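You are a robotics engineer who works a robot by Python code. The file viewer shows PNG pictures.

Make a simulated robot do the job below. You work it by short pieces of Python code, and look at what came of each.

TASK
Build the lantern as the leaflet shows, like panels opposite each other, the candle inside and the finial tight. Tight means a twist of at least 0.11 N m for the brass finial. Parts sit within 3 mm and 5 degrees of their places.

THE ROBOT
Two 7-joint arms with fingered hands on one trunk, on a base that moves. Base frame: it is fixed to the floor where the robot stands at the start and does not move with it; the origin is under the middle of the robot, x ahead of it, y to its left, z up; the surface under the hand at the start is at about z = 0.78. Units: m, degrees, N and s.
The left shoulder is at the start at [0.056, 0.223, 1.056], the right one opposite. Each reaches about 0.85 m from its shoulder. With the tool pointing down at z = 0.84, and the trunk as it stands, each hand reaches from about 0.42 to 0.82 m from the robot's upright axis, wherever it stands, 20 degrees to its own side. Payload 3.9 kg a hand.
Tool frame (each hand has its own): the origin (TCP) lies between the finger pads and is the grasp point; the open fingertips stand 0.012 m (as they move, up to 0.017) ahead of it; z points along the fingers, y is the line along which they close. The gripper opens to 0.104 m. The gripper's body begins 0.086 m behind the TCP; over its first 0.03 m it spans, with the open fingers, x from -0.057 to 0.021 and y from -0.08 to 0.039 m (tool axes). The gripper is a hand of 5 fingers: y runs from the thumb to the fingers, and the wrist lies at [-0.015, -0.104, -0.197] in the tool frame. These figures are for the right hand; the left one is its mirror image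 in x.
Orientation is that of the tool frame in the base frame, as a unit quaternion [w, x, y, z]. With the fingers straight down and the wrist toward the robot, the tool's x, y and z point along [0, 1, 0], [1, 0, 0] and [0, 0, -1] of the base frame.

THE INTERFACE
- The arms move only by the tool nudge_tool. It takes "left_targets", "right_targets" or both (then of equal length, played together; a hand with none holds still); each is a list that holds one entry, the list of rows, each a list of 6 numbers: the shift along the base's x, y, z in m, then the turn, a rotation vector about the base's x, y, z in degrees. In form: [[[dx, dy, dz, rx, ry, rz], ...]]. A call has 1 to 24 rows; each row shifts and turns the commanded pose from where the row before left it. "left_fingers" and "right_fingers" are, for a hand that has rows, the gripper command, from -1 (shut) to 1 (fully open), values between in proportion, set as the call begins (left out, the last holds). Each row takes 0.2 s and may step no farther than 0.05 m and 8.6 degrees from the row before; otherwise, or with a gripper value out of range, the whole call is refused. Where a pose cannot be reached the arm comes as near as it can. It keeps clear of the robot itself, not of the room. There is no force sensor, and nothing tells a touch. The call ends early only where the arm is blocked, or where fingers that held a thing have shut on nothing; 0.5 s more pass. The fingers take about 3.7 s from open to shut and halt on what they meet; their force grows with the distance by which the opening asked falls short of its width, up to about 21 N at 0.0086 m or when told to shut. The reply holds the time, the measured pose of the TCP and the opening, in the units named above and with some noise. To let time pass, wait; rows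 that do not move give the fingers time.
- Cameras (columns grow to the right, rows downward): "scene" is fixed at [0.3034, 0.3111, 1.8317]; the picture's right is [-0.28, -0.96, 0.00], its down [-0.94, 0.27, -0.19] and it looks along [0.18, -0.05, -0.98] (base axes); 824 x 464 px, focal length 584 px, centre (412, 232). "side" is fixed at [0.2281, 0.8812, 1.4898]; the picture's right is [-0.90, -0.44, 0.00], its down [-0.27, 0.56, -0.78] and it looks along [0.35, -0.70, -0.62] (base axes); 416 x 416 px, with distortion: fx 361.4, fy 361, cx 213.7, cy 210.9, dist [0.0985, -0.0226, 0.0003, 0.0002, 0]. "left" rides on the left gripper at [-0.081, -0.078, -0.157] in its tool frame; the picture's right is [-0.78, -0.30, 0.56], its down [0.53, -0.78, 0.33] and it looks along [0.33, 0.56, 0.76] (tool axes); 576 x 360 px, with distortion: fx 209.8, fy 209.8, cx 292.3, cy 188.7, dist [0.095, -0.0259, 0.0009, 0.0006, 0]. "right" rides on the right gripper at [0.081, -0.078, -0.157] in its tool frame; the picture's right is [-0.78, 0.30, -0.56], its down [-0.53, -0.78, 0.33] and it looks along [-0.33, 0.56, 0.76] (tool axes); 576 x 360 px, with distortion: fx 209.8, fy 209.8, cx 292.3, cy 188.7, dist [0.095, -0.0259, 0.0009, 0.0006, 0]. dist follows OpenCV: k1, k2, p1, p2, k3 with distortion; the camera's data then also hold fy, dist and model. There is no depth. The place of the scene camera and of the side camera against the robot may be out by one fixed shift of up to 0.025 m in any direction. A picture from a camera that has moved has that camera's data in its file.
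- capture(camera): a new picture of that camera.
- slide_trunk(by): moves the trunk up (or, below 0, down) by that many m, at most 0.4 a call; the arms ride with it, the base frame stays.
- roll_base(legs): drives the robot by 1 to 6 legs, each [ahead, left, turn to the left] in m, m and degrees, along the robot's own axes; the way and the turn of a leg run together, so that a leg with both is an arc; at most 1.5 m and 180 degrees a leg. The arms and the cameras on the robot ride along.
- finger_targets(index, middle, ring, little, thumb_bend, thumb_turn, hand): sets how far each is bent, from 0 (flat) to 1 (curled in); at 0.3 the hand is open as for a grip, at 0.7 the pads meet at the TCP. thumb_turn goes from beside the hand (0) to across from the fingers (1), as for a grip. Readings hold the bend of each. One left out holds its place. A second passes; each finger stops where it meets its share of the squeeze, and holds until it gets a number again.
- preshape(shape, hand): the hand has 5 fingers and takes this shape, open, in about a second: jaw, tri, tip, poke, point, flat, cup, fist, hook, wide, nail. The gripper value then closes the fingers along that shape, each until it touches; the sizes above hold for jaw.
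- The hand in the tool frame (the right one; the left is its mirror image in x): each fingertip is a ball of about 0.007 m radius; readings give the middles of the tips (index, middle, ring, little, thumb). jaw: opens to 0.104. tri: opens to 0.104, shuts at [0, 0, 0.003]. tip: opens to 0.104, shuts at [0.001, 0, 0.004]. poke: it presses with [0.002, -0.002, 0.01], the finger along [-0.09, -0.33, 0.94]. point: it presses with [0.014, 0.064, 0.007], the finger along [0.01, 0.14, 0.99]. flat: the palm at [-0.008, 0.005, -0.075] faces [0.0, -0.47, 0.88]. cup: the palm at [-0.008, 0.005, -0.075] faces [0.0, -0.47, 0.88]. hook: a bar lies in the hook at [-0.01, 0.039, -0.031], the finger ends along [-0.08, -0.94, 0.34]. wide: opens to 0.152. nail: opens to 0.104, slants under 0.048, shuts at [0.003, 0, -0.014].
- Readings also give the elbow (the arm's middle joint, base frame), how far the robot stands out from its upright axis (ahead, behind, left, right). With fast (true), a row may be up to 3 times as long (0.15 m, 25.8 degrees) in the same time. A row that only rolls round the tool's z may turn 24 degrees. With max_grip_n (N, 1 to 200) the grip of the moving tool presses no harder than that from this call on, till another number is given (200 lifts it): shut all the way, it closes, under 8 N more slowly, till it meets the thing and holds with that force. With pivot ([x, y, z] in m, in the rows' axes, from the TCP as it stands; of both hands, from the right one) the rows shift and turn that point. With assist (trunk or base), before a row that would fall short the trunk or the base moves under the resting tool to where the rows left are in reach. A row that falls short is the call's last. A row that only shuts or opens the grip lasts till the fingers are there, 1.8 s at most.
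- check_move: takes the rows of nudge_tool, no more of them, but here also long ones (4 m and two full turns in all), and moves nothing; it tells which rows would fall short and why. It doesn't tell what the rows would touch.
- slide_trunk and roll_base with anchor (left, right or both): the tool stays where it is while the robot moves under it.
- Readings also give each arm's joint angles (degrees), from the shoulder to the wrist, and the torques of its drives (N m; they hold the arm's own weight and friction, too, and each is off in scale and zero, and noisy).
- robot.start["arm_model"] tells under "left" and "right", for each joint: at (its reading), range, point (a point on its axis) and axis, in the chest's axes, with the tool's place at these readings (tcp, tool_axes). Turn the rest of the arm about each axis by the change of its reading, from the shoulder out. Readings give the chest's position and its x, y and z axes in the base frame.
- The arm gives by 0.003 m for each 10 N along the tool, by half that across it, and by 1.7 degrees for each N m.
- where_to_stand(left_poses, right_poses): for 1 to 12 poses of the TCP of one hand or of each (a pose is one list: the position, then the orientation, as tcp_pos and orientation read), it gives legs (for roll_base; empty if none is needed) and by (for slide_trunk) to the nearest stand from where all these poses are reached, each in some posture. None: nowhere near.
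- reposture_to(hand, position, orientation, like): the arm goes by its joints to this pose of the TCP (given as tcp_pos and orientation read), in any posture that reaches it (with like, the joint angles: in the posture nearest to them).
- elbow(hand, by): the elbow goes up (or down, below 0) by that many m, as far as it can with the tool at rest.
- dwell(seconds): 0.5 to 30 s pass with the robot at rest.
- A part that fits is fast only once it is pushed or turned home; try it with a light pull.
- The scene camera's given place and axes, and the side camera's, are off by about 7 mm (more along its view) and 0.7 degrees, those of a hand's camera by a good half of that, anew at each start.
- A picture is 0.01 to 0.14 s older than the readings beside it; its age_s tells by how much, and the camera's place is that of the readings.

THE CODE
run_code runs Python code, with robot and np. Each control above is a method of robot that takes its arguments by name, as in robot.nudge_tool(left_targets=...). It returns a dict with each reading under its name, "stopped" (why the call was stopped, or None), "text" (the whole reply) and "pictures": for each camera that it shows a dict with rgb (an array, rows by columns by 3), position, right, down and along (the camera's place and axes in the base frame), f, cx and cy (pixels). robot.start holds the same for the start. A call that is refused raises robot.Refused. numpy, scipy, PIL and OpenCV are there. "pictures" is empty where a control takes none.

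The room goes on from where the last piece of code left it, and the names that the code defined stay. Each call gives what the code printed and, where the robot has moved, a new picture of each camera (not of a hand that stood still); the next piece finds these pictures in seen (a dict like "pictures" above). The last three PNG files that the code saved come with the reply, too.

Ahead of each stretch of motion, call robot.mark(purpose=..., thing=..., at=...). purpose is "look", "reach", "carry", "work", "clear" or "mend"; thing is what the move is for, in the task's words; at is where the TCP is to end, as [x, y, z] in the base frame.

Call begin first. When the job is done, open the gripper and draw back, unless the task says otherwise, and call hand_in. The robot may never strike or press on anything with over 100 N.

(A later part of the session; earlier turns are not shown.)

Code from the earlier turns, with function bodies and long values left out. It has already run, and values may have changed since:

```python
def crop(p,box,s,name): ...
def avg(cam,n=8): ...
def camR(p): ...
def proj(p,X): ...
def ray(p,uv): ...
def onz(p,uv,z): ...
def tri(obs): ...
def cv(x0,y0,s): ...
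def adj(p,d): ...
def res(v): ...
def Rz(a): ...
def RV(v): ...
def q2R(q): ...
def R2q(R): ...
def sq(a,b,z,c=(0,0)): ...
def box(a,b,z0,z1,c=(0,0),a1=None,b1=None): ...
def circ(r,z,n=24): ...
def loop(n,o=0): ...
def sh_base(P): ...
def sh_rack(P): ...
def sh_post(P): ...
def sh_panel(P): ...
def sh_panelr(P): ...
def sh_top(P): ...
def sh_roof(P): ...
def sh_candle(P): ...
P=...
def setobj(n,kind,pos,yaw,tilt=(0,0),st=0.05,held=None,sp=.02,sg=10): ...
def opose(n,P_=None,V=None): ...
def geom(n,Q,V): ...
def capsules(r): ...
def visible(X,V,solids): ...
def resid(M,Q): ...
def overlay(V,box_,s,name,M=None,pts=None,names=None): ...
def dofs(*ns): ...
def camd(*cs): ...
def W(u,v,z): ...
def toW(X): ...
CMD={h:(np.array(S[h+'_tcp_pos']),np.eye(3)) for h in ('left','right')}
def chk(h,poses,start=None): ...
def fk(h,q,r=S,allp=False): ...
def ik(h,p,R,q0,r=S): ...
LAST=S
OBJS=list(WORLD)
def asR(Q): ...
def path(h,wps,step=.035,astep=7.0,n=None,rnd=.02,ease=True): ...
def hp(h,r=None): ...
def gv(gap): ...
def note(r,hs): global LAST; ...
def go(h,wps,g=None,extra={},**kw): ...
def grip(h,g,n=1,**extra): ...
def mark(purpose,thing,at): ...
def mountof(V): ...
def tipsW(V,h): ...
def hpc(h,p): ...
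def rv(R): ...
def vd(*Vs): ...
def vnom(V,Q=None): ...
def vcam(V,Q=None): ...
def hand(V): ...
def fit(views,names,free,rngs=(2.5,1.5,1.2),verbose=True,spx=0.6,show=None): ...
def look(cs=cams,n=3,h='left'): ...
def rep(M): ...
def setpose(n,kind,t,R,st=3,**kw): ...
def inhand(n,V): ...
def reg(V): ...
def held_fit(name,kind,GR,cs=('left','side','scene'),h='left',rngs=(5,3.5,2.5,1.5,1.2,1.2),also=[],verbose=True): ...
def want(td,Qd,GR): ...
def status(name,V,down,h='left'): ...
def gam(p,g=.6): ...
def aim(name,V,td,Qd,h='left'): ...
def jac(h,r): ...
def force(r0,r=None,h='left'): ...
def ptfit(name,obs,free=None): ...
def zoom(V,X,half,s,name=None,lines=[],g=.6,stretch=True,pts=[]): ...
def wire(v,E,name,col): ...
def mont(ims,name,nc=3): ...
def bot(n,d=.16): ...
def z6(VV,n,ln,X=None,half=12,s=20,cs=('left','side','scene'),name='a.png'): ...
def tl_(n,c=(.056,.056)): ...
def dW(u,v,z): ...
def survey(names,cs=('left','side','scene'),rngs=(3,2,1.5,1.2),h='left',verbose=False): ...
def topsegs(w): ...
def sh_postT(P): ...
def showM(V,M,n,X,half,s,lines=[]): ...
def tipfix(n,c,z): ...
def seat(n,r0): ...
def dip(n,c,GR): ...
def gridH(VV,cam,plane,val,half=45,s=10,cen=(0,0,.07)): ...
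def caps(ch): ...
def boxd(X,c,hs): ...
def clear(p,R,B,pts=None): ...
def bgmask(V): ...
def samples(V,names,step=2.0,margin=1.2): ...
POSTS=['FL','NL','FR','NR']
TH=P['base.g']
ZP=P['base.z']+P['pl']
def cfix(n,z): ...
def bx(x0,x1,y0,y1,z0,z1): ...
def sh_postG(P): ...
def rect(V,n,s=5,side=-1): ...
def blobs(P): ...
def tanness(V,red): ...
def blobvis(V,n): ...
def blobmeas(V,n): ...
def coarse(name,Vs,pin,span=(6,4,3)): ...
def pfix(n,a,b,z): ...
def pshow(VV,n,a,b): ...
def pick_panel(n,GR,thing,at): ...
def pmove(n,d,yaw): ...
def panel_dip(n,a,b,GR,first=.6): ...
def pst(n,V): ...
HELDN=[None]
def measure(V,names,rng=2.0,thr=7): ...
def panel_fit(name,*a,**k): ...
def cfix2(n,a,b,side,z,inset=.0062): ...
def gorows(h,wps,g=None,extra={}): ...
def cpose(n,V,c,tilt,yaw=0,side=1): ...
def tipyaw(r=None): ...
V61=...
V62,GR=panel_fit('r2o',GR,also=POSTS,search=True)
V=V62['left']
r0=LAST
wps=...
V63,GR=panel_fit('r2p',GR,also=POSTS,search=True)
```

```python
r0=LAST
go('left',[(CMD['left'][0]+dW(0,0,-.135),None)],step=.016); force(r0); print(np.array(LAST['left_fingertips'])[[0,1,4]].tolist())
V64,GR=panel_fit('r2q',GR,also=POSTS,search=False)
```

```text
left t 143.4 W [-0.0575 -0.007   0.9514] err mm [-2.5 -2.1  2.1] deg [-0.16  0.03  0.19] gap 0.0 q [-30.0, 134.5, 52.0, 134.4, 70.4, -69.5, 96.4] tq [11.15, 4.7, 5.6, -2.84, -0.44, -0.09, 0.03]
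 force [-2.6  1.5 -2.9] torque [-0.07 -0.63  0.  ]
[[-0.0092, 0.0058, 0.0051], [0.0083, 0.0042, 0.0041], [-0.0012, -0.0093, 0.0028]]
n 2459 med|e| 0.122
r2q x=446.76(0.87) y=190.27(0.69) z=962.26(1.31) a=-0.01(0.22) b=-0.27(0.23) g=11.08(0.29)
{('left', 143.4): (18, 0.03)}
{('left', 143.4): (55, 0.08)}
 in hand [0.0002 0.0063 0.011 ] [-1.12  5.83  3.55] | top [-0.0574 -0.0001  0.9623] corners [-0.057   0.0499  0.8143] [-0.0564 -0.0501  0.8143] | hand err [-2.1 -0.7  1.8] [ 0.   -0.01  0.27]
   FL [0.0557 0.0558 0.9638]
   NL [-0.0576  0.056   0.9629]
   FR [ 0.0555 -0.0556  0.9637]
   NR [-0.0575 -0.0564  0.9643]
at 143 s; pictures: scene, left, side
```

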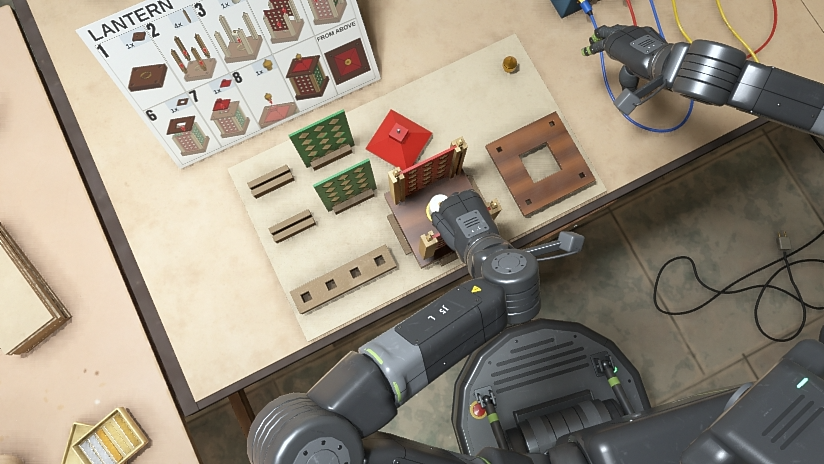

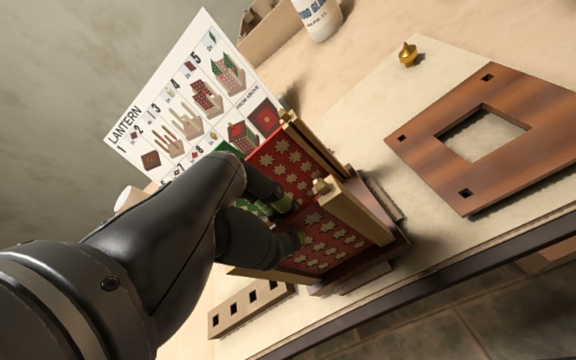

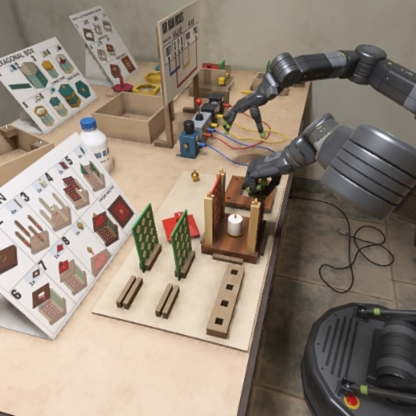

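```python
def seq(h,parts,g=None,extra={}):
    "parts: list of (waypoints, path kwargs), played in one call"
    keep=CMD[h]; rows=[]
    for wps,kw in parts:
        r_,end=path(h,wps,**kw); rows+=r_; CMD[h]=end
    CMD[h]=keep; print('rows',len(rows)); a={h+'_targets':[rows]}
    if g is not None: a[h+'_fingers']=g
    r=robot.nudge_tool(**a,**extra); CMD[h]=end; return note(r,[h])
p=CMD['left'][0]+dW(.001,0,-.001)
mark('clear','red panel',p+[0,0,.05])
seq('left',[([(p,None)],dict(n=3,ease=False)),([(p+[0,0,.05],None)],dict(step=.02))],g=gv(.022))
setobj('RN','panel',W(-.056,0,P['base.z']+P['nh']),TH,st=1,sg=2,sp=.002); OBJS.append('RN'); HELDN[0]=None
V65=survey(POSTS+['RN','RF','g1'])
t,Q=opose('g1'); print(toW(t),rv(Rz(TH).T@Q)); t,Q=opose('g2'); print(toW(t),rv(Rz(TH).T@Q))
```

```text
rows 7
left t 146.3 W [-0.0545 -0.0069  1.0001] err mm [-0.6 -1.6  1.8] deg [-0.09  0.12  0.28] gap 0.0217 q [-23.9, 134.4, 54.7, 130.3, 80.4, -70.7, 88.6] tq [12.59, 4.76, 6.84, -3.85, -0.57, -0.06, -0.03]
FL top [0.0556 0.0558 0.964 ] bot [0.0557 0.0562 0.814 ] yaw -89.91 {('left', 146.3): (46, 0.18), ('side', 146.3): (27, 0.19), ('scene', 146.3): (54, 0.17)}
NL top [-0.0563  0.0561  0.9629] bot [-0.0562  0.0563  0.8129] yaw 0.17 {('left', 146.3): (71, 0.12), ('side', 146.3): (31, 0.25), ('scene', 146.3): (36, 0.15)}
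FR top [ 0.0556 -0.0558  0.9635] bot [ 0.0554 -0.0556  0.8135] yaw -179.13 {('left', 146.3): (112, 0.29), ('side', 146.3): (24, 0.14), ('scene', 146.3): (78, 0.18)}
NR top [-0.057  -0.0563  0.9648] bot [-0.0567 -0.0561  0.8148] yaw 89.77 {('left', 146.3): (113, 0.04), ('side', 146.3): (12, 0.28), ('scene', 146.3): (4, 0.37)}
RN top [-0.0563  0.      0.9618] bot [-0.0565  0.      0.8118] yaw 0.3 {('left', 146.3): (93, 0.15), ('side', 146.3): (8, 0.4), ('scene', 146.3): (22, 0.13)}
RF top [ 0.0553 -0.0003  0.9621] bot [ 0.0556 -0.0003  0.8121] yaw -0.15 {('left', 146.3): (60, 0.16), ('side', 146.3): (1, 0.85), ('scene', 146.3): (106, 0.1)}
g1 top [0.1074 0.13   0.9329] bot [0.0994 0.1301 0.7831] yaw 0.07 {('side', 146.3): (42, 0.12), ('scene', 146.3): (108, 0.06)}
hand [-0.0548 -0.0062  1.    ] err [-1.1 -0.7  1.7] [0.03 0.11 0.36]
[0.1074 0.13   0.9329] [0.0078 3.0863 0.0729]
[0.2011 0.13   0.9328] [-0.0014  2.5729  0.0549]
at 146 s; pictures: scene, left, side
```

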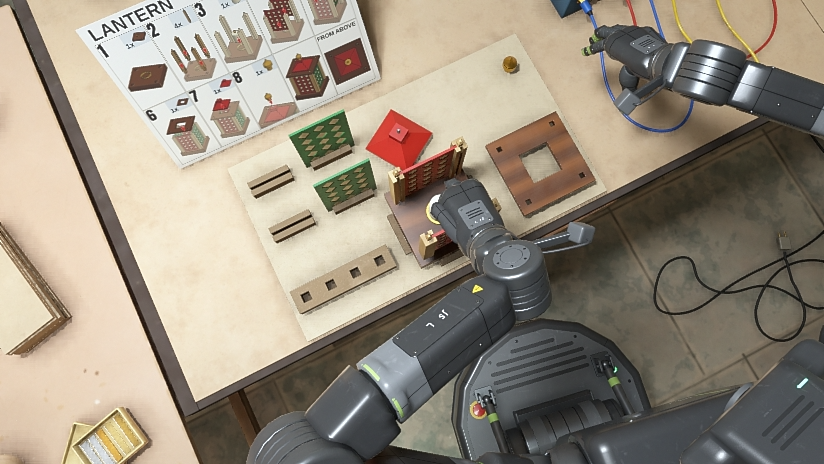

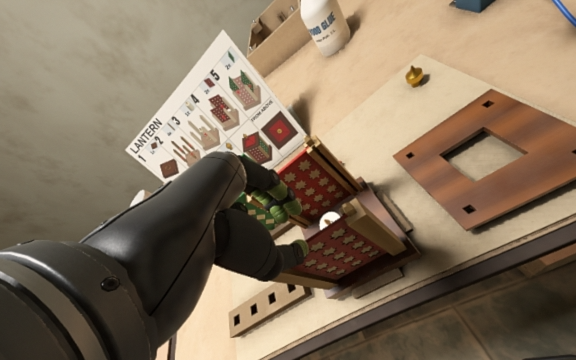

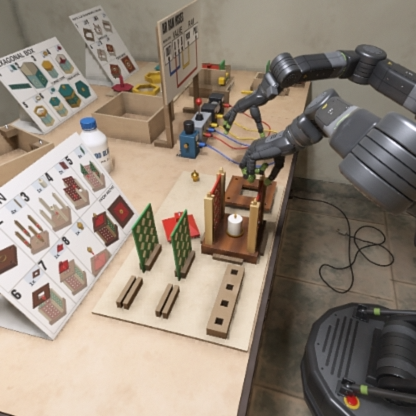

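```python
t,Q=opose('g1'); pg=t+Q@[0,-.007,-.010]; OFF=dW(-.001,-.0005,.0017)
mark('reach','green panel',pg)
go('left',[(W(-.04,.008,1.008),None),(W(.098,.118,1.008),TH),(pg-OFF+[0,0,.032],TH)])
V66=survey(['g1','g2']); G=inhand('g1',V66['left']); print(G[0],rv(G[1]))
```

```text
left t 149.2 W [0.1049 0.124  0.9539] err mm [-3.1 -0.2  0.7] deg [-0.07 -0.09 -0.04] gap 0.0217 q [-37.8, 124.8, 48.3, 97.9, 82.9, -57.8, 53.6] tq [16.38, 7.08, 8.97, -2.24, -0.35, 0.27, 0.07]
g1 top [0.1074 0.1299 0.9326] bot [0.0994 0.1299 0.7828] yaw 0.2 {('left', 149.2): (75, 0.16), ('side', 149.2): (38, 0.1)}
g2 top [0.2024 0.1299 0.9325] bot [0.1943 0.1299 0.7827] yaw -0.0 {('left', 149.2): (55, 0.11), ('side', 149.2): (42, 0.06), ('scene', 149.2): (77, 0.05)}
hand [0.1048 0.1253 0.9544] err [-3.1  1.7  1.2] [-0.03 -0.17  0.03]
[ 0.0026  0.0046 -0.0218] [0.027  3.2379 0.1674]
at 149 s; pictures: scene, left, side
```

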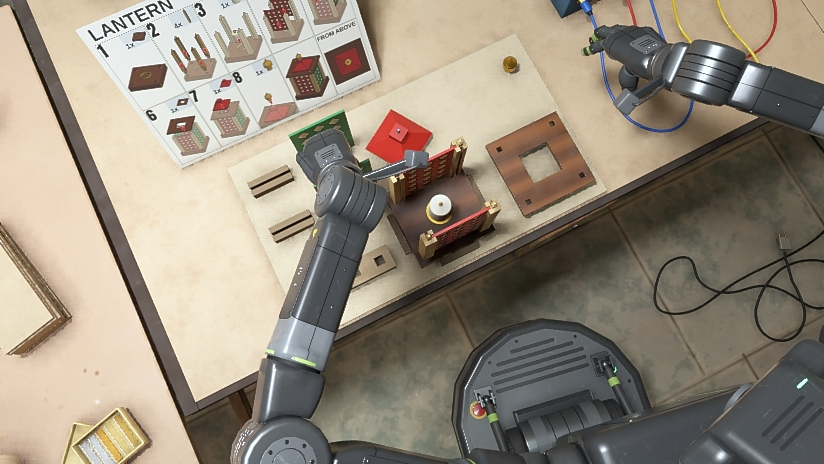

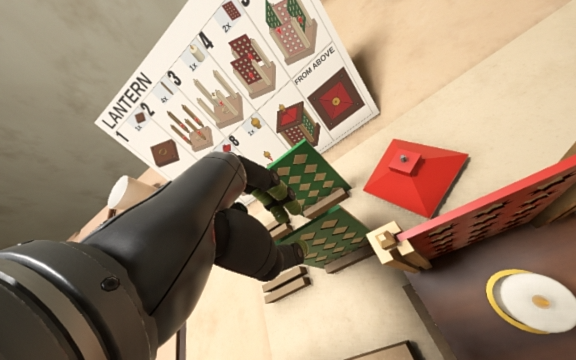

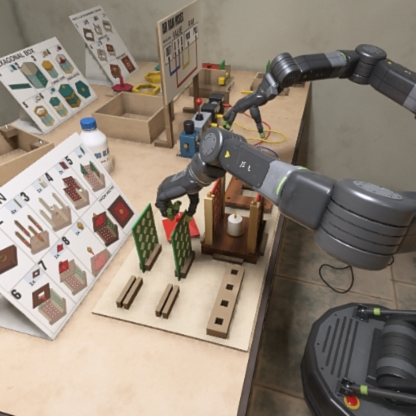

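```python
go('left',[(CMD['left'][0]+dW(.0016,-.0015,-.032),None)],step=.016)
V67=survey(['g1']); GR=inhand('g1',V67['left']); print(GR[0],rv(GR[1]))
if abs(GR[0][0])<.0013:
    grip('left',-1,n=1,max_grip_n=8)
    if LAST['left_finger_gap']>.004: grip('left',-1,n=1)
    OBJS.remove('g1'); mark('carry','green panel',W(-.007,-.056,.9515))
    p=CMD['left'][0].copy(); r0=LAST
    go('left',[(p+dW(.0008,0,.02),None),(p+dW(.0015,0,.05),None)],step=.016,rnd=0); force(r0); print(np.array(LAST['left_fingertips'])[[0,1,4]].tolist())
    V68,GR=panel_fit('g1b',(np.r_[-.0002,GR[0][1:]],RV([0,2.8,-1])))
```

```text
left t 150.4 W [0.1079 0.1212 0.9219] err mm [-1.4 -1.1  0.7] deg [ 0.09 -0.07 -0.04] gap 0.0217 q [-40.8, 125.2, 46.7, 98.8, 79.3, -54.3, 57.2] tq [15.64, 5.67, 8.65, -2.31, -0.44, 0.41, 0.07]
g1 top [0.1076 0.1298 0.9323] bot [0.0992 0.1298 0.7825] yaw 0.02 {('left', 150.4): (64, 0.13), ('side', 150.4): (29, 0.09)}
hand [0.1073 0.1218 0.9226] err [-2.2 -0.2  1.3] [ 0.02 -0.2   0.04]
[0.0003 0.0079 0.0097] [-0.0128  3.4093 -0.0211]
left t 152.2 W [0.1078 0.1213 0.9217] err mm [-1.5 -1.1  0.5] deg [-0.07 -0.09 -0.04] gap 0.0009 q [-40.8, 125.2, 46.7, 98.8, 79.3, -54.3, 57.2] tq [16.67, 5.77, 9.19, -2.47, -0.34, 0.34, 0.01]
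[0.7, 0.7, 0.99, 1.0, 0.69, 1.0] [[-0.0093, 0.0058, 0.0041], [0.0077, 0.0069, 0.0035], [0.0248, -0.0068, -0.061], [0.0358, -0.007, -0.0674], [0.0, -0.0094, 0.0032]]
left t 153.6 W [0.1079 0.1192 0.9737] err mm [-2.5 -3.4  2.5] deg [-0.07 -0.09 -0.04] gap 0.0009 q [-36.4, 126.7, 48.6, 95.7, 85.8, -58.8, 52.0] tq [16.12, 6.97, 9.13, -3.04, -0.36, 0.34, -0.01]
 force [ 2.5 -1.3 -0.3] torque [0.27 0.44 0.1 ]
[[-0.0093, 0.0058, 0.0041], [0.0077, 0.0069, 0.0035], [0.0, -0.0094, 0.0032]]
 coarse [0.  0.4 2. ]
n 2174 med|e| 0.13
g1b x=586.94(0.22) y=347.23(0.21) z=983.30(0.32) a=-0.64(0.14) b=3.57(0.11) g=10.97(0.19)
{('left', 153.6): (18, 0.06), ('side', 153.6): (24, 0.12)}
{('left', 153.6): (90, 0.1)}
 in hand [0.0006 0.008  0.0103] [-0.62  3.76  0.16] | top [0.1096 0.128  0.9833] corners [0.1002 0.1763 0.8351] [0.1006 0.0763 0.8362] | hand err [-2.  -2.1  1.8] [-0.02 -0.19  0.06]
at 154 s; pictures: scene, left, side
```

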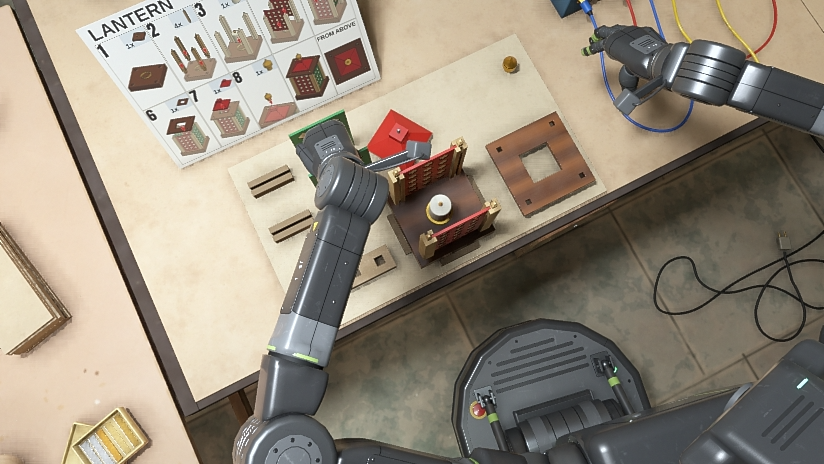

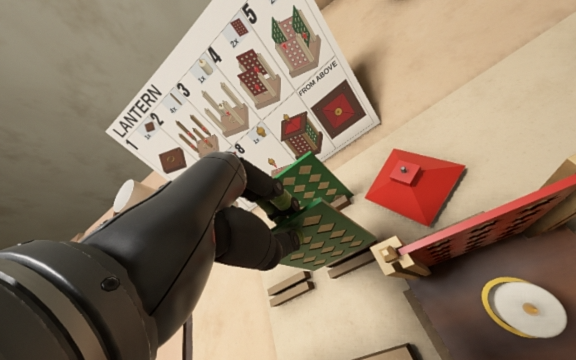

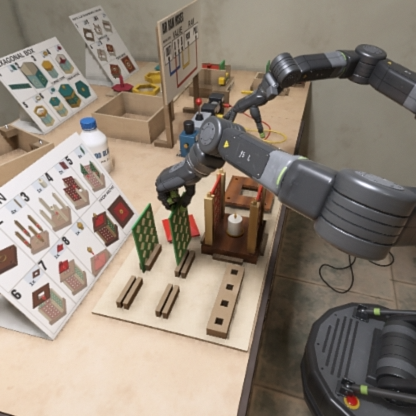

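```python
def gq(tilt,yaw=0): return Rz(P['base.g']-90+yaw)@RV([tilt,0,0])
Qd=gq(-3.5); td=W(.0485,-.055,ZP+.013)-Qd@[0,.05,-P['nh']]; p1,R1=want(td,Qd,GR); p1=p1-OFF; print(toW(p1),rv(Rz(TH-90).T@R1))
Rm=RV(rv(R1@CMD['left'][1].T)*.42)@CMD['left'][1]
wps=[(W(.106,.116,1.138),Rm),(np.r_[p1[:2],1.136],R1),(p1,R1)]
rows,end=path('left',wps,astep=7.5); print(len(rows)); c=robot.check_move(left_targets=[rows]); print(c['text'])
```

```text
[ 0.0001 -0.0545  1.1155] [-2.8769 -3.7611 -0.0495]
14
every row is in reach
left fingertips at the last pose, as now bent (base frame): [[0.505, 0.138, 1.114], [0.521, 0.142, 1.113], [0.538, 0.161, 1.18], [0.55, 0.164, 1.185], [0.511, 0.155, 1.113]]
at 154 s; pictures: scene, side
```

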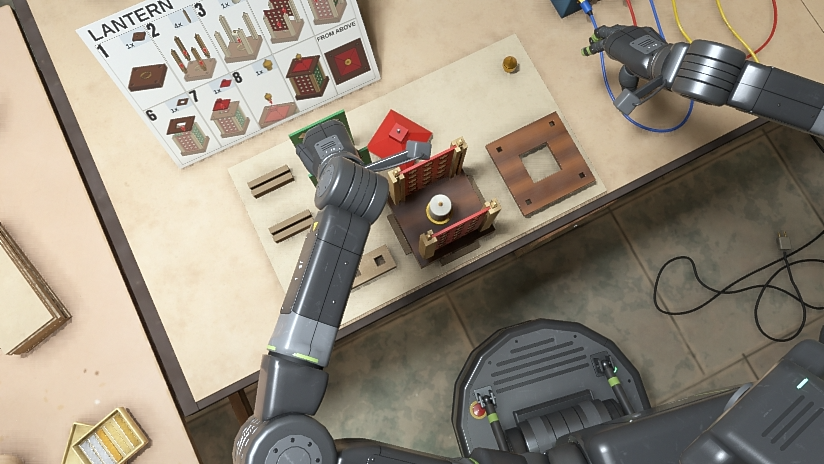

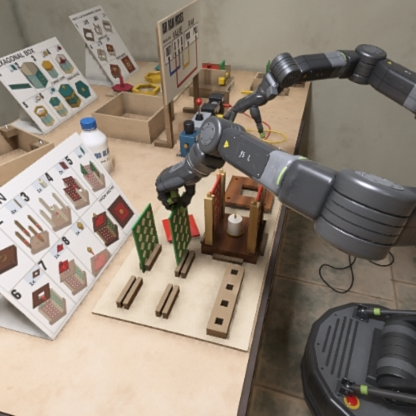

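```python
def poses_of(h,rows,sub=3):
    p,R=CMD[h]; out=[]
    for r in rows:
        for k in range(sub): p=p+np.array(r[:3])/sub; R=RV(np.array(r[3:])/sub)@R; out.append((p,R))
    return out
def bd(X,c,h): return np.linalg.norm(np.maximum(np.abs(X-c)-h,0),axis=1)
Z0=Rz(P['base.g']); O0=W(0,0,0)
def inW(X): return (X-O0)@Z0
PE=np.array([[0,y,-.148] for y in np.linspace(-.05,.05,21)]+[[0,s*.05,z] for s in(1,-1) for z in np.linspace(-.148,0,20)])
def pclear(rows,GR):
    B=[(np.array([a*.056,b*.056,.9]),np.array([.01,.01,.0633])) for a in(1,-1) for b in (1,-1)]+[(np.array([a*.056,b*.056,.97]),np.array([.004,.004,.0095])) for a in(1,-1) for b in (1,-1)]
    if 'g2' in OBJS: B.append((np.array([.2,.13,.86]),np.array([.006,.05,.073])))
    return np.round([1000*min(bd(inW((PE@GR[1].T+GR[0])@R.T+p),c,h).min() for c,h in B) for p,R in poses_of('left',rows)])
cl=pclear(rows,GR); print(cl)
if cl[:-4].min()>8:
    go('left',wps,astep=7.5); print(np.array(LAST['left_fingertips'])[[0,1,4]].tolist())
    V69,GR=panel_fit('g1c',GR,also=POSTS,search=True)
    d1=cfix2('g1c','FR','NR',1,0); d2=cfix2('g1c','FR','NR',-1,0); pshow(V69,'g1c','FR','NR')
```

```text
[37. 36. 35. 33. 31. 29. 27. 25. 24. 22. 21. 19. 18. 19. 25. 23. 24. 27. 24. 23. 23. 22. 21. 21. 20. 20. 21. 23. 27. 32. 39. 46. 49. 42. 35. 28. 21.
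 13.  8.  4.  2.  2.]
left t 157.4 W [-0.0018 -0.0563  1.1177] err mm [-1.6 -2.1  2.2] deg [-0.34 -0.02  0.1 ] gap 0.0014 q [-46.0, 139.3, 80.2, 76.1, 141.3, -78.9, -39.2] tq [17.44, 2.65, 8.27, -2.7, 0.54, 0.42, -0.05]
[[-0.0093, 0.0058, 0.0041], [0.0077, 0.0069, 0.0035], [-0.0001, -0.0074, 0.0016]]
 coarse [0.  0.4 2. ]
n 1862 med|e| 0.117
g1c x=519.72(0.23) y=148.88(0.32) z=1126.65(0.37) a=-3.31(0.12) b=0.42(0.10) g=-78.02(0.17)
{('left', 157.4): (18, 0.05), ('side', 157.4): (20, 0.13), ('scene', 157.4): (6, 0.06)}
{('left', 157.4): (95, 0.09)}
 in hand [0.0007 0.0076 0.0107] [-0.39  4.39  1.23] | top [ 0.0066 -0.0544  1.1267] corners [ 0.0479 -0.0524  0.976 ] [-0.0519 -0.0545  0.9818] | hand err [-1.6  0.1  0.8] [-0.26  0.01  0.17]
   FL [0.0559 0.056  0.9639]
   NL [-0.0561  0.056   0.9629]
   FR [ 0.0557 -0.0555  0.964 ]
   NR [-0.0562 -0.0558  0.9637]
 corner +1: across 3.19 along 1.53, height 12.69
 corner -1: across 1.33 along 1.87, height 18.47
at 157 s; pictures: scene, left, side, a.png
```

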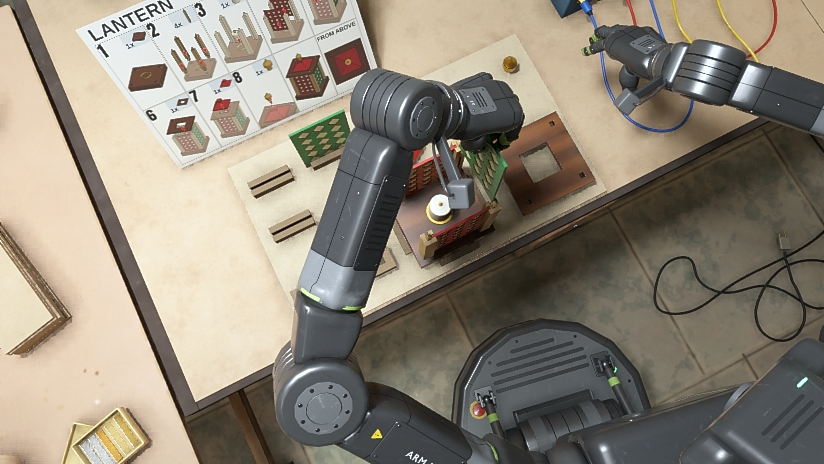

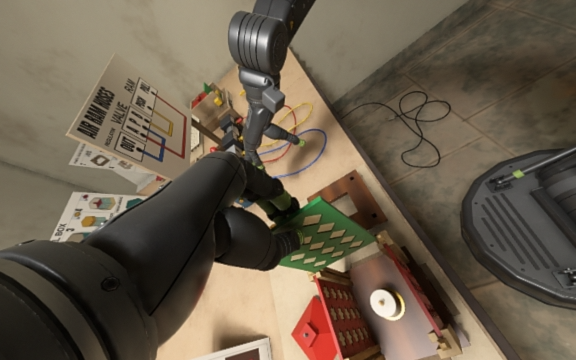

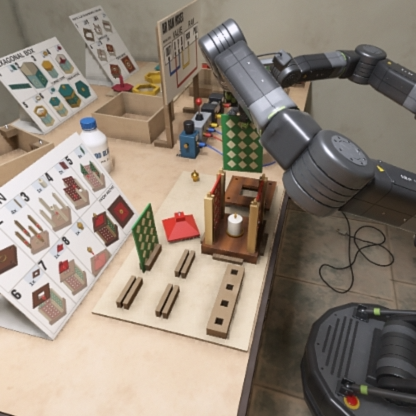

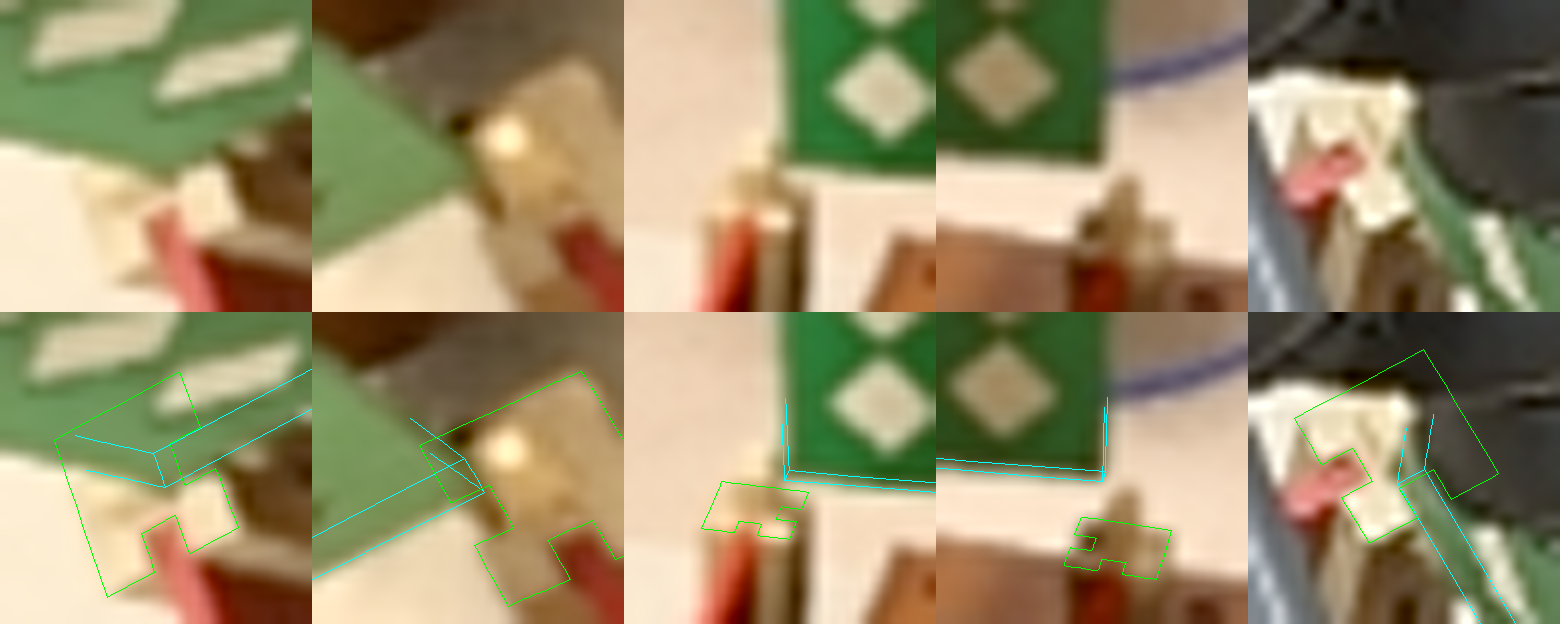

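```python
def gpose(n,V,sv,x,y,z,tilt,yaw):
    Q=gq(tilt,yaw); return aim(n,V,W(y,sv-x,ZP+z)-Q@[0,.05,-P['nh']],Q)
ST1=[(-.002,.044,.003,-4,-4,3),(-.002,.044,-.0035,-4,-4,1),(-.002,.048,-.0035,-4,-3,1),(.002,.0495,-.0035,-4,-1,3),(0,.052,-.0035,-4,0,2)]
ST2=[(0,.055,-.004,-3.5,-1,2),(0,.055,-.007,-1.5,-1,2),(0,.0515,-.008,-1,-1,1),(.0002,.0495,-.010,-.5,1.2,3),(0,.0497,-.015,0,0,2)]
V=V69['left']; r0=LAST
gorows('left',[gpose('g1c',V,-.056,*s[:5])+(s[5],) for s in ST1]); force(r0); print(np.array(LAST['left_fingertips'])[[0,1,4]].tolist())
V70,GR=panel_fit('g1d',GR,also=POSTS,search=True)
d1=cfix2('g1d','FR','NR',1,0); d2=cfix2('g1d','FR','NR',-1,0); pshow(V70,'g1d','FR','NR')
```

```text
left t 159.7 W [ 0.0041 -0.0573  1.1014] err mm [-1.5 -1.6  1.5] deg [0.21 0.39 0.13] gap 0.0014 q [-48.9, 139.8, 81.4, 74.9, 140.7, -79.4, -41.0] tq [19.16, 2.53, 8.19, -2.1, 0.5, 0.5, 0.02]
 force [-1.7 -0.1  1. ] torque [ 0.13 -0.37  0.3 ]
[[-0.0093, 0.0058, 0.0041], [0.0077, 0.0069, 0.0035], [-0.0001, -0.0074, 0.0016]]
 coarse [ 0.  -0.4  0. ]
n 1961 med|e| 0.144
g1d x=527.37(0.23) y=148.98(0.34) z=1110.88(0.38) a=-4.73(0.12) b=0.16(0.11) g=-79.30(0.18)
{('left', 159.7): (18, 0.06), ('side', 159.7): (20, 0.09), ('scene', 159.7): (8, 0.21)}
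{('left', 159.7): (96, 0.08)}
 in hand [0.0005 0.0077 0.0108] [-1.    4.11  1.22] | top [ 0.0141 -0.0557  1.1109] corners [ 0.0517 -0.0553  0.9593] [-0.0479 -0.0552  0.9675] | hand err [-0.1  0.3  0.7] [0.18 0.14 0.14]
   FL [0.0562 0.0557 0.9638]
   NL [-0.0563  0.0558  0.9631]
   FR [ 0.057  -0.0555  0.9637]
   NR [-0.0561 -0.0561  0.9631]
 corner +1: across 0.21 along -0.95, height -4.06
 corner -1: across 0.88 along -1.98, height 4.19
at 160 s; pictures: scene, left, side, a.png
```

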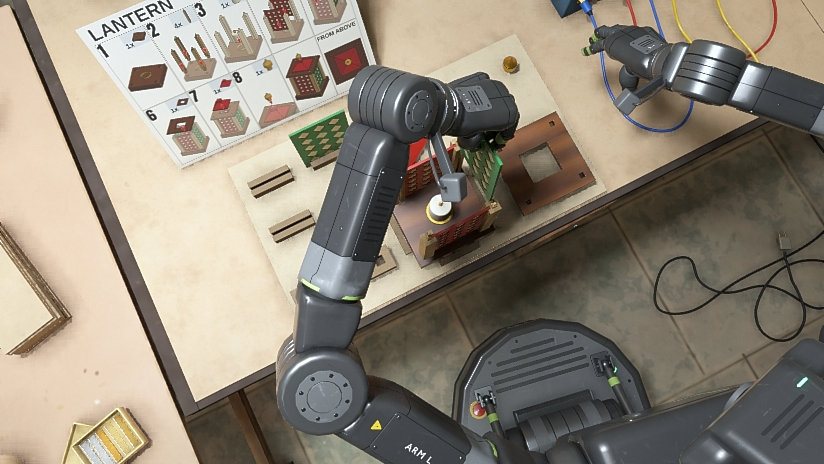

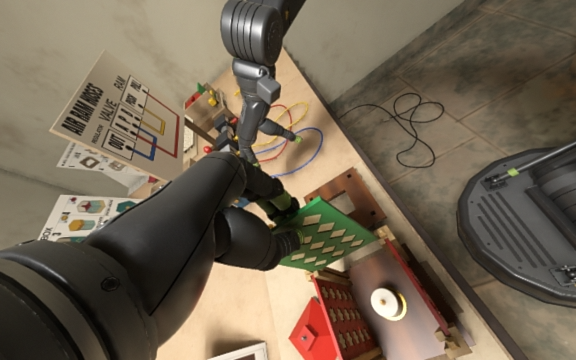

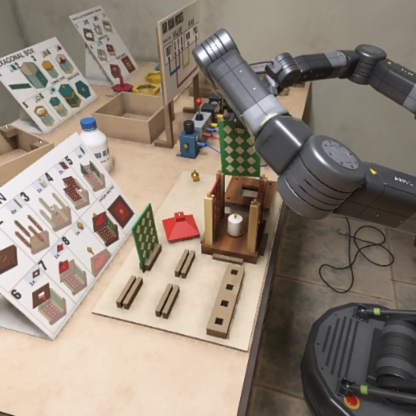

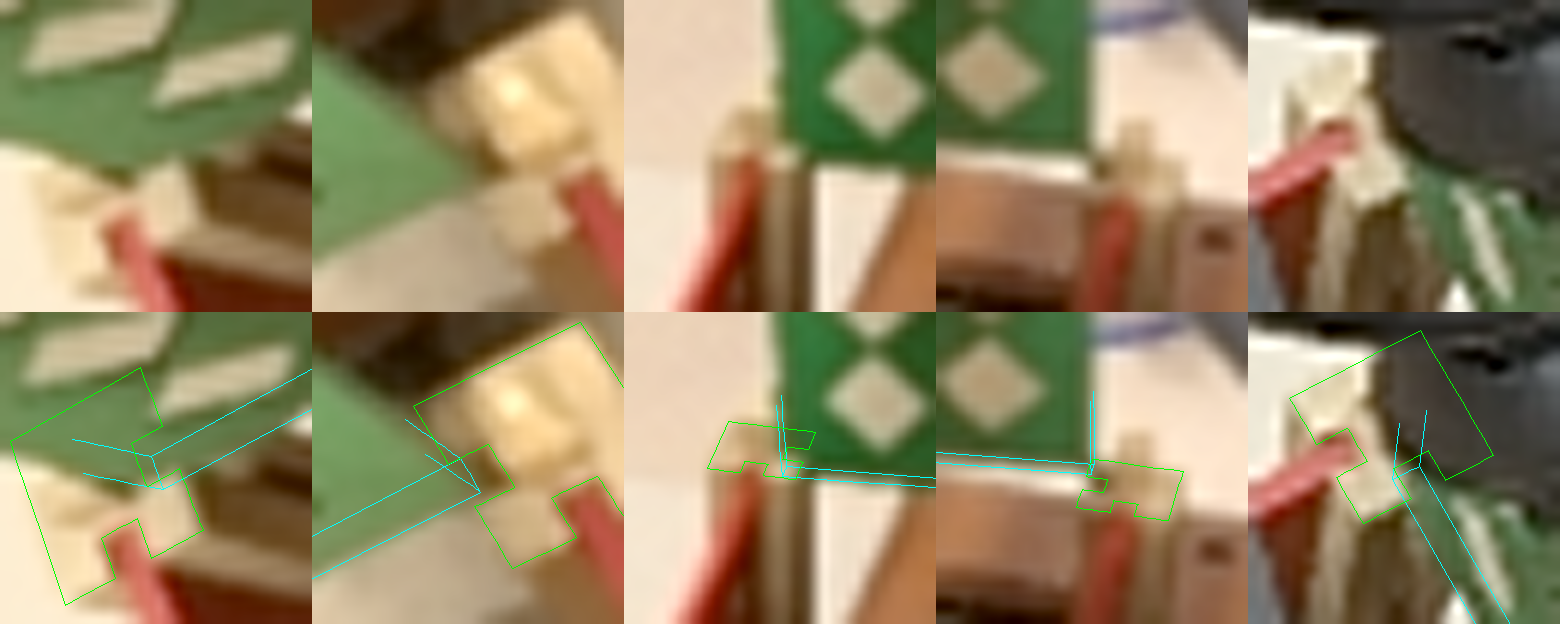

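```python
ST2=[(0,.0555,-.0045,-3.8,0,2),(0,.0555,-.007,-1.5,0,2),(0,.051,-.008,-1,-.7,1),(0,.049,-.011,-.5,.8,2),(0,.049,-.015,0,0,2)]
V=V70['left']; r0=LAST
gorows('left',[gpose('g1d',V,-.0558,*s[:5])+(s[5],) for s in ST2]); force(r0); print(np.array(LAST['left_fingertips'])[[0,1,4]].tolist())
V71,GR=panel_fit('g1e',GR,also=POSTS,search=True)
d1=cfix2('g1e','FR','NR',1,0); d2=cfix2('g1e','FR','NR',-1,0); pshow(V71,'g1e','FR','NR')
```

```text
left t 161.7 W [-0.0098 -0.0568  1.0858] err mm [-1.2 -0.9  1.1] deg [-0.23  0.26  0.25] gap 0.0008 q [-47.9, 135.3, 80.6, 85.0, 137.3, -72.6, -39.6] tq [17.03, 3.55, 9.17, -2.6, 0.57, 0.46, -0.05]
 force [ 1.8 -1.4 -0.2] torque [ 0.18  0.36 -0.35]
[[-0.0093, 0.0058, 0.0041], [0.0077, 0.0069, 0.0035], [0.0004, -0.009, 0.0025]]
 coarse [1.5 0.  0. ]
n 1788 med|e| 0.135
g1e x=511.94(0.25) y=147.15(0.34) z=1097.26(0.38) a=0.09(0.13) b=-0.61(0.11) g=-79.16(0.18)
{('left', 161.7): (18, 0.08), ('side', 161.7): (22, 0.07), ('scene', 161.7): (8, 0.4)}
{('left', 161.7): (95, 0.13)}
 in hand [-0.      0.0075  0.0114] [-0.71  3.88  1.18] | top [-0.0014 -0.0546  1.0973] corners [ 0.0489 -0.0561  0.9494] [-0.0511 -0.0563  0.9492] | hand err [-0.3  0.8  1.1] [-0.21  0.34  0.26]
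   FL [0.0563 0.0564 0.9637]
   NL [-0.0561  0.056   0.963 ]
   FR [ 0.056  -0.0554  0.9637]
   NR [-0.0563 -0.0559  0.9634]
 corner +1: across -0.72 along 0.99, height -13.97
 corner -1: across -0.42 along 1.06, height -14.13
at 162 s; pictures: scene, left, side, a.png
```

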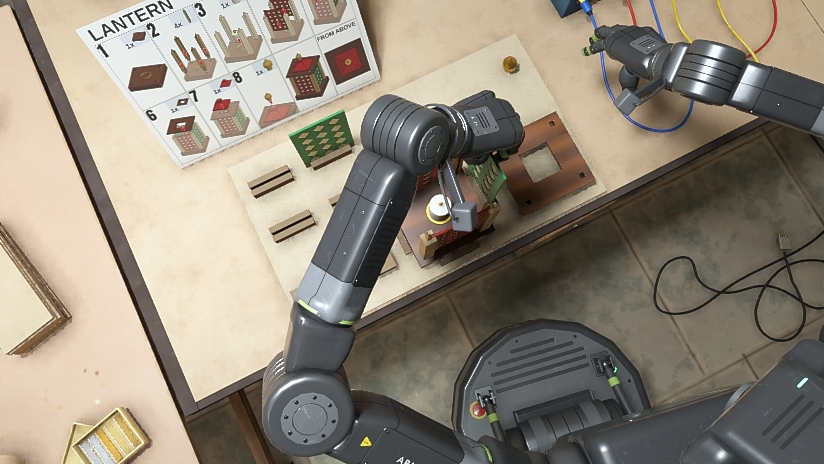

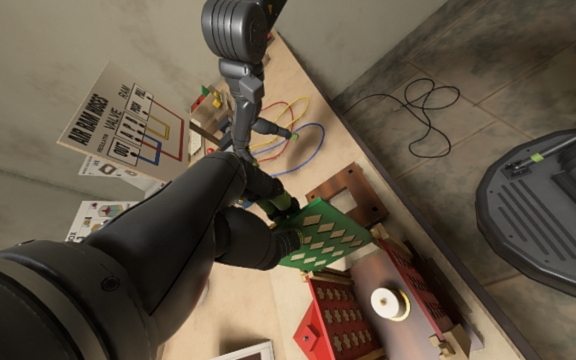

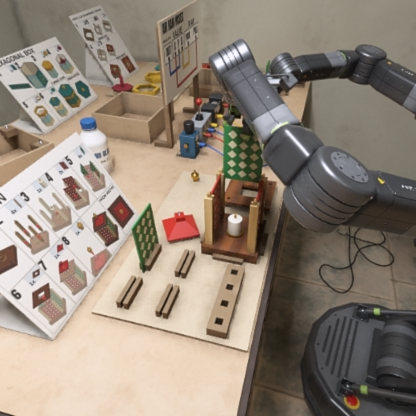

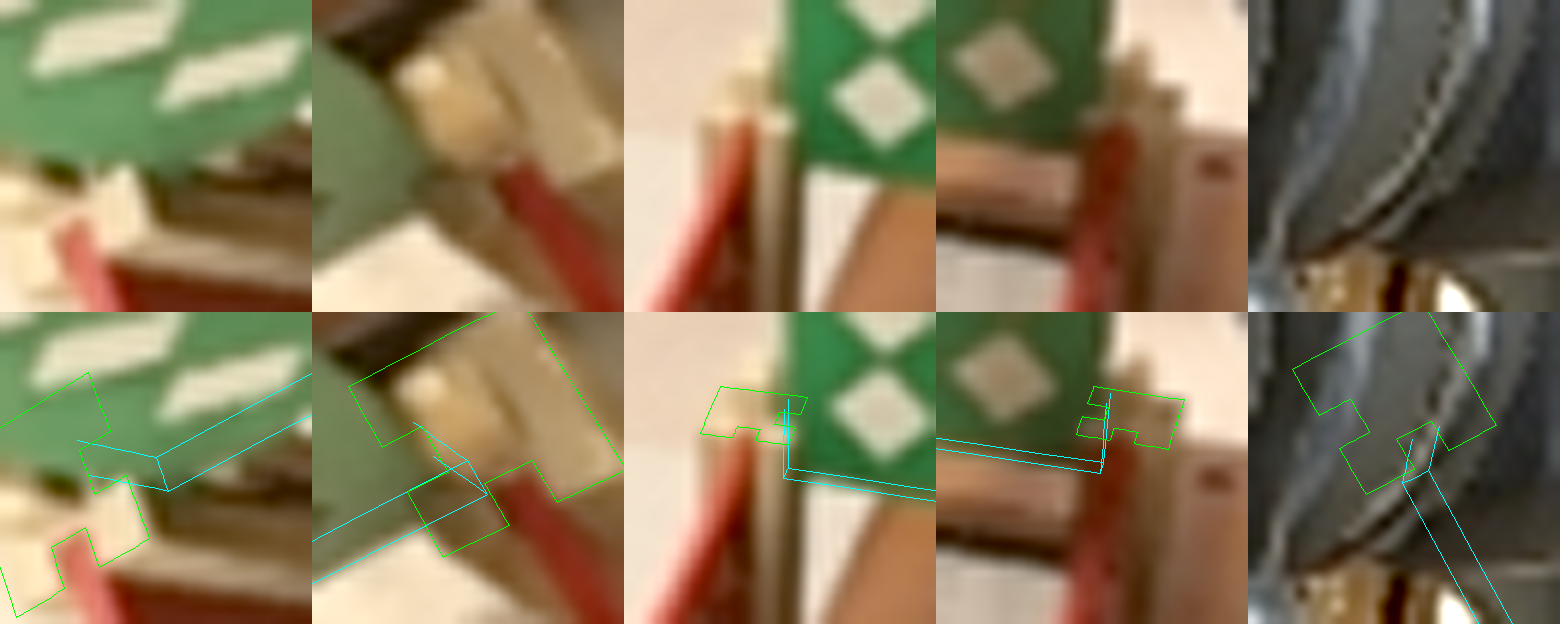

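```python
V=V71['left']; r0=LAST
wa=aim('g1e',V,W(0,-.0558,1.075),gq(0)); wb=aim('g1e',V,W(0.0005,-.0558,.960),gq(0))
rows,end=path('left',[wa,wb],step=.016,rnd=0); c=robot.check_move(left_targets=[rows]); print(c['text'][:200])
if c['text'].startswith('every row'):
    go('left',[wa,wb],step=.016,rnd=0); force(r0); print(np.array(LAST['left_fingertips'])[[0,1,4]].tolist())
    V72,GR=panel_fit('g1f',GR,also=POSTS,search=False)
```

```text
every row is in reach
left fingertips at the last pose, as now bent (base frame): [[0.499, 0.135, 0.945], [0.515, 0.137, 0.945], [0.528, 0.154, 1.014], [0.54, 0.159, 1.02], [0.505, 0.151, 0.945]]
left t 164.2 W [-0.0077 -0.0583  0.9495] err mm [-0.9 -1.3  2.1] deg [-0.22 -0.13  0.13] gap 0.0011 q [-53.8, 131.6, 67.7, 96.5, 134.6, -54.5, -46.4] tq [14.32, 2.65, 6.65, -1.53, 0.22, 0.07, -0.08]
 force [-1.3  1.4 -6.5] torque [-0.44 -0.18  0.15]
[[-0.0093, 0.0058, 0.0041], [0.0077, 0.0069, 0.0035], [0.0004, -0.009, 0.0025]]
n 1699 med|e| 0.117
g1f x=513.63(0.57) y=145.34(0.61) z=962.76(0.74) a=-0.08(0.29) b=0.14(0.23) g=-79.23(0.49)
{('left', 164.2): (10, 0.11), ('side', 164.2): (10, 0.04), ('scene', 164.2): (2, 2.1)}
{('left', 164.2): (49, 0.09)}
 in hand [-0.      0.0078  0.0121] [-1.23  4.09  1.16] | top [-0.0001 -0.0567  0.9628] corners [ 0.0498 -0.0563  0.8147] [-0.0502 -0.0564  0.8148] | hand err [-1.  -0.2  3.1] [-0.29 -0.1   0.33]
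   FL [0.0561 0.0562 0.9638]
   NL [-0.0558  0.056   0.963 ]
   FR [ 0.0558 -0.0561  0.9638]
   NR [-0.0563 -0.0563  0.9635]
at 164 s; pictures: scene, left, side
```

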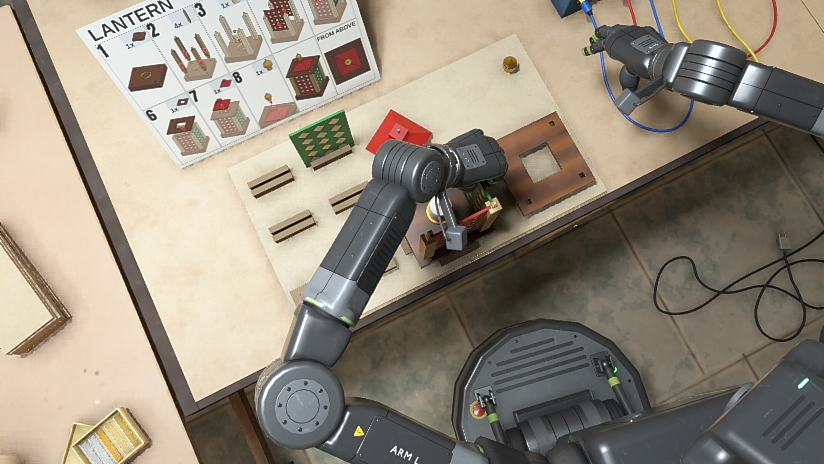

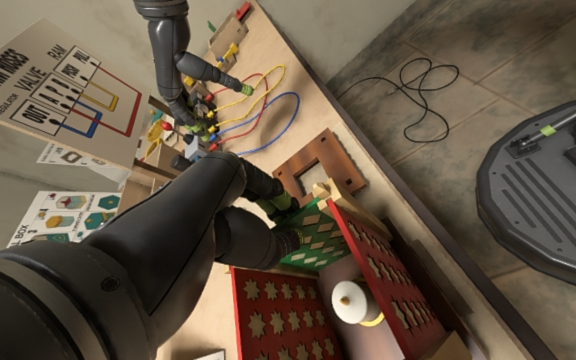

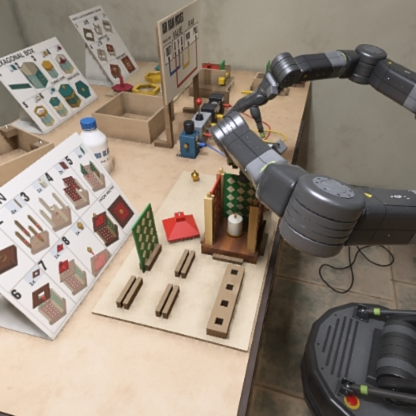

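```python
p=CMD['left'][0]+dW(0,.0005,0)
mark('clear','green panel',p+[0,0,.052])
seq('left',[([(p,None)],dict(n=3,ease=False)),([(p+[0,0,.052],None)],dict(step=.02))],g=gv(.022))
setobj('GRt','panel',W(0,-.056,P['base.z']+P['nh']),TH-90,st=1,sg=2,sp=.002); OBJS.append('GRt'); HELDN[0]=None
V73=survey(POSTS+['GRt'])
t,Q=opose('g2'); pg=t+Q@[0,-.007,-.010]
mark('reach','green panel',pg)
wps=[(W(.012,-.04,1.008),RV([0,0,8])@CMD['left'][1]),(W(.18,.108,1.008),TH-4),(pg-dW(-.0025,0,.0013)+[0,0,.032],TH)]
rows,end=path('left',wps,astep=7.5); c=robot.check_move(left_targets=[rows]); print(c['text'][:200])
if c['text'].startswith('every row'):
    go('left',wps,astep=7.5)
    V74=survey(['g2']); G=inhand('g2',V74['left']); print(G[0],rv(G[1]))
```

```text
rows 7
left t 167.1 W [-0.0085 -0.057   1.0031] err mm [-1.8 -0.6  3.7] deg [-0.    0.01  0.24] gap 0.023 q [-49.2, 132.7, 69.7, 93.3, 137.4, -60.6, -44.7] tq [17.57, 3.7, 9.13, -2.33, 0.46, 0.42, 0.07]
FL top [0.0562 0.0562 0.9638] bot [0.0555 0.0559 0.8138] yaw -87.25 {('left', 167.1): (10, 0.16), ('side', 167.1): (30, 0.15)}
NL top [-0.056   0.056   0.9626] bot [-0.056   0.0559  0.8126] yaw -0.13 {('left', 167.1): (46, 0.09), ('side', 167.1): (28, 0.18), ('scene', 167.1): (20, 0.09)}
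FR top [ 0.0558 -0.0555  0.9642] bot [ 0.0558 -0.0555  0.8142] yaw -178.57 {('left', 167.1): (61, 0.11), ('side', 167.1): (22, 0.1)}
NR top [-0.0564 -0.0557  0.9643] bot [-0.0564 -0.0559  0.8143] yaw 89.07 {('left', 167.1): (101, 0.11), ('side', 167.1): (8, 0.27), ('scene', 167.1): (45, 0.1)}
GRt top [ 0.0003 -0.0565  0.9624] bot [ 0.     -0.0566  0.8124] yaw -89.93 {('left', 167.1): (76, 0.13), ('side', 167.1): (26, 0.08), ('scene', 167.1): (43, 0.16)}
hand [-0.0074 -0.0555  1.0017] err [-0.8  1.3  2.2] [-0.13  0.01  0.26]
every row is in reach
left fingertips at the last pose, as now bent (base frame): [[0.7, 0.354, 0.951], [0.696, 0.37, 0.951], [0.669, 0.382, 1.01], [0.666, 0.393, 1.017], [0.662, 0.356, 0.952]]
left t 171.1 W [0.2044 0.1232 0.9534] err mm [-0.1  0.3  0.2] deg [-0.02  0.16  0.28] gap 0.023 q [-45.0, 141.5, 41.1, 69.1, 103.6, -47.3, 36.2] tq [20.81, 5.07, 6.83, -3.54, -0.27, 0.43, 0.06]
g2 top [0.2024 0.1301 0.9331] bot [0.1939 0.1301 0.7833] yaw 0.05 {('left', 171.1): (72, 0.2), ('side', 171.1): (37, 0.06)}
hand [0.2038 0.1238 0.954 ] err [-0.6  0.9  0.9] [-0.02  0.2   0.23]
[-0.0013  0.0063 -0.021 ] [ 0.0202  3.053  -0.1849]
at 171 s; pictures: scene, left, side
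```

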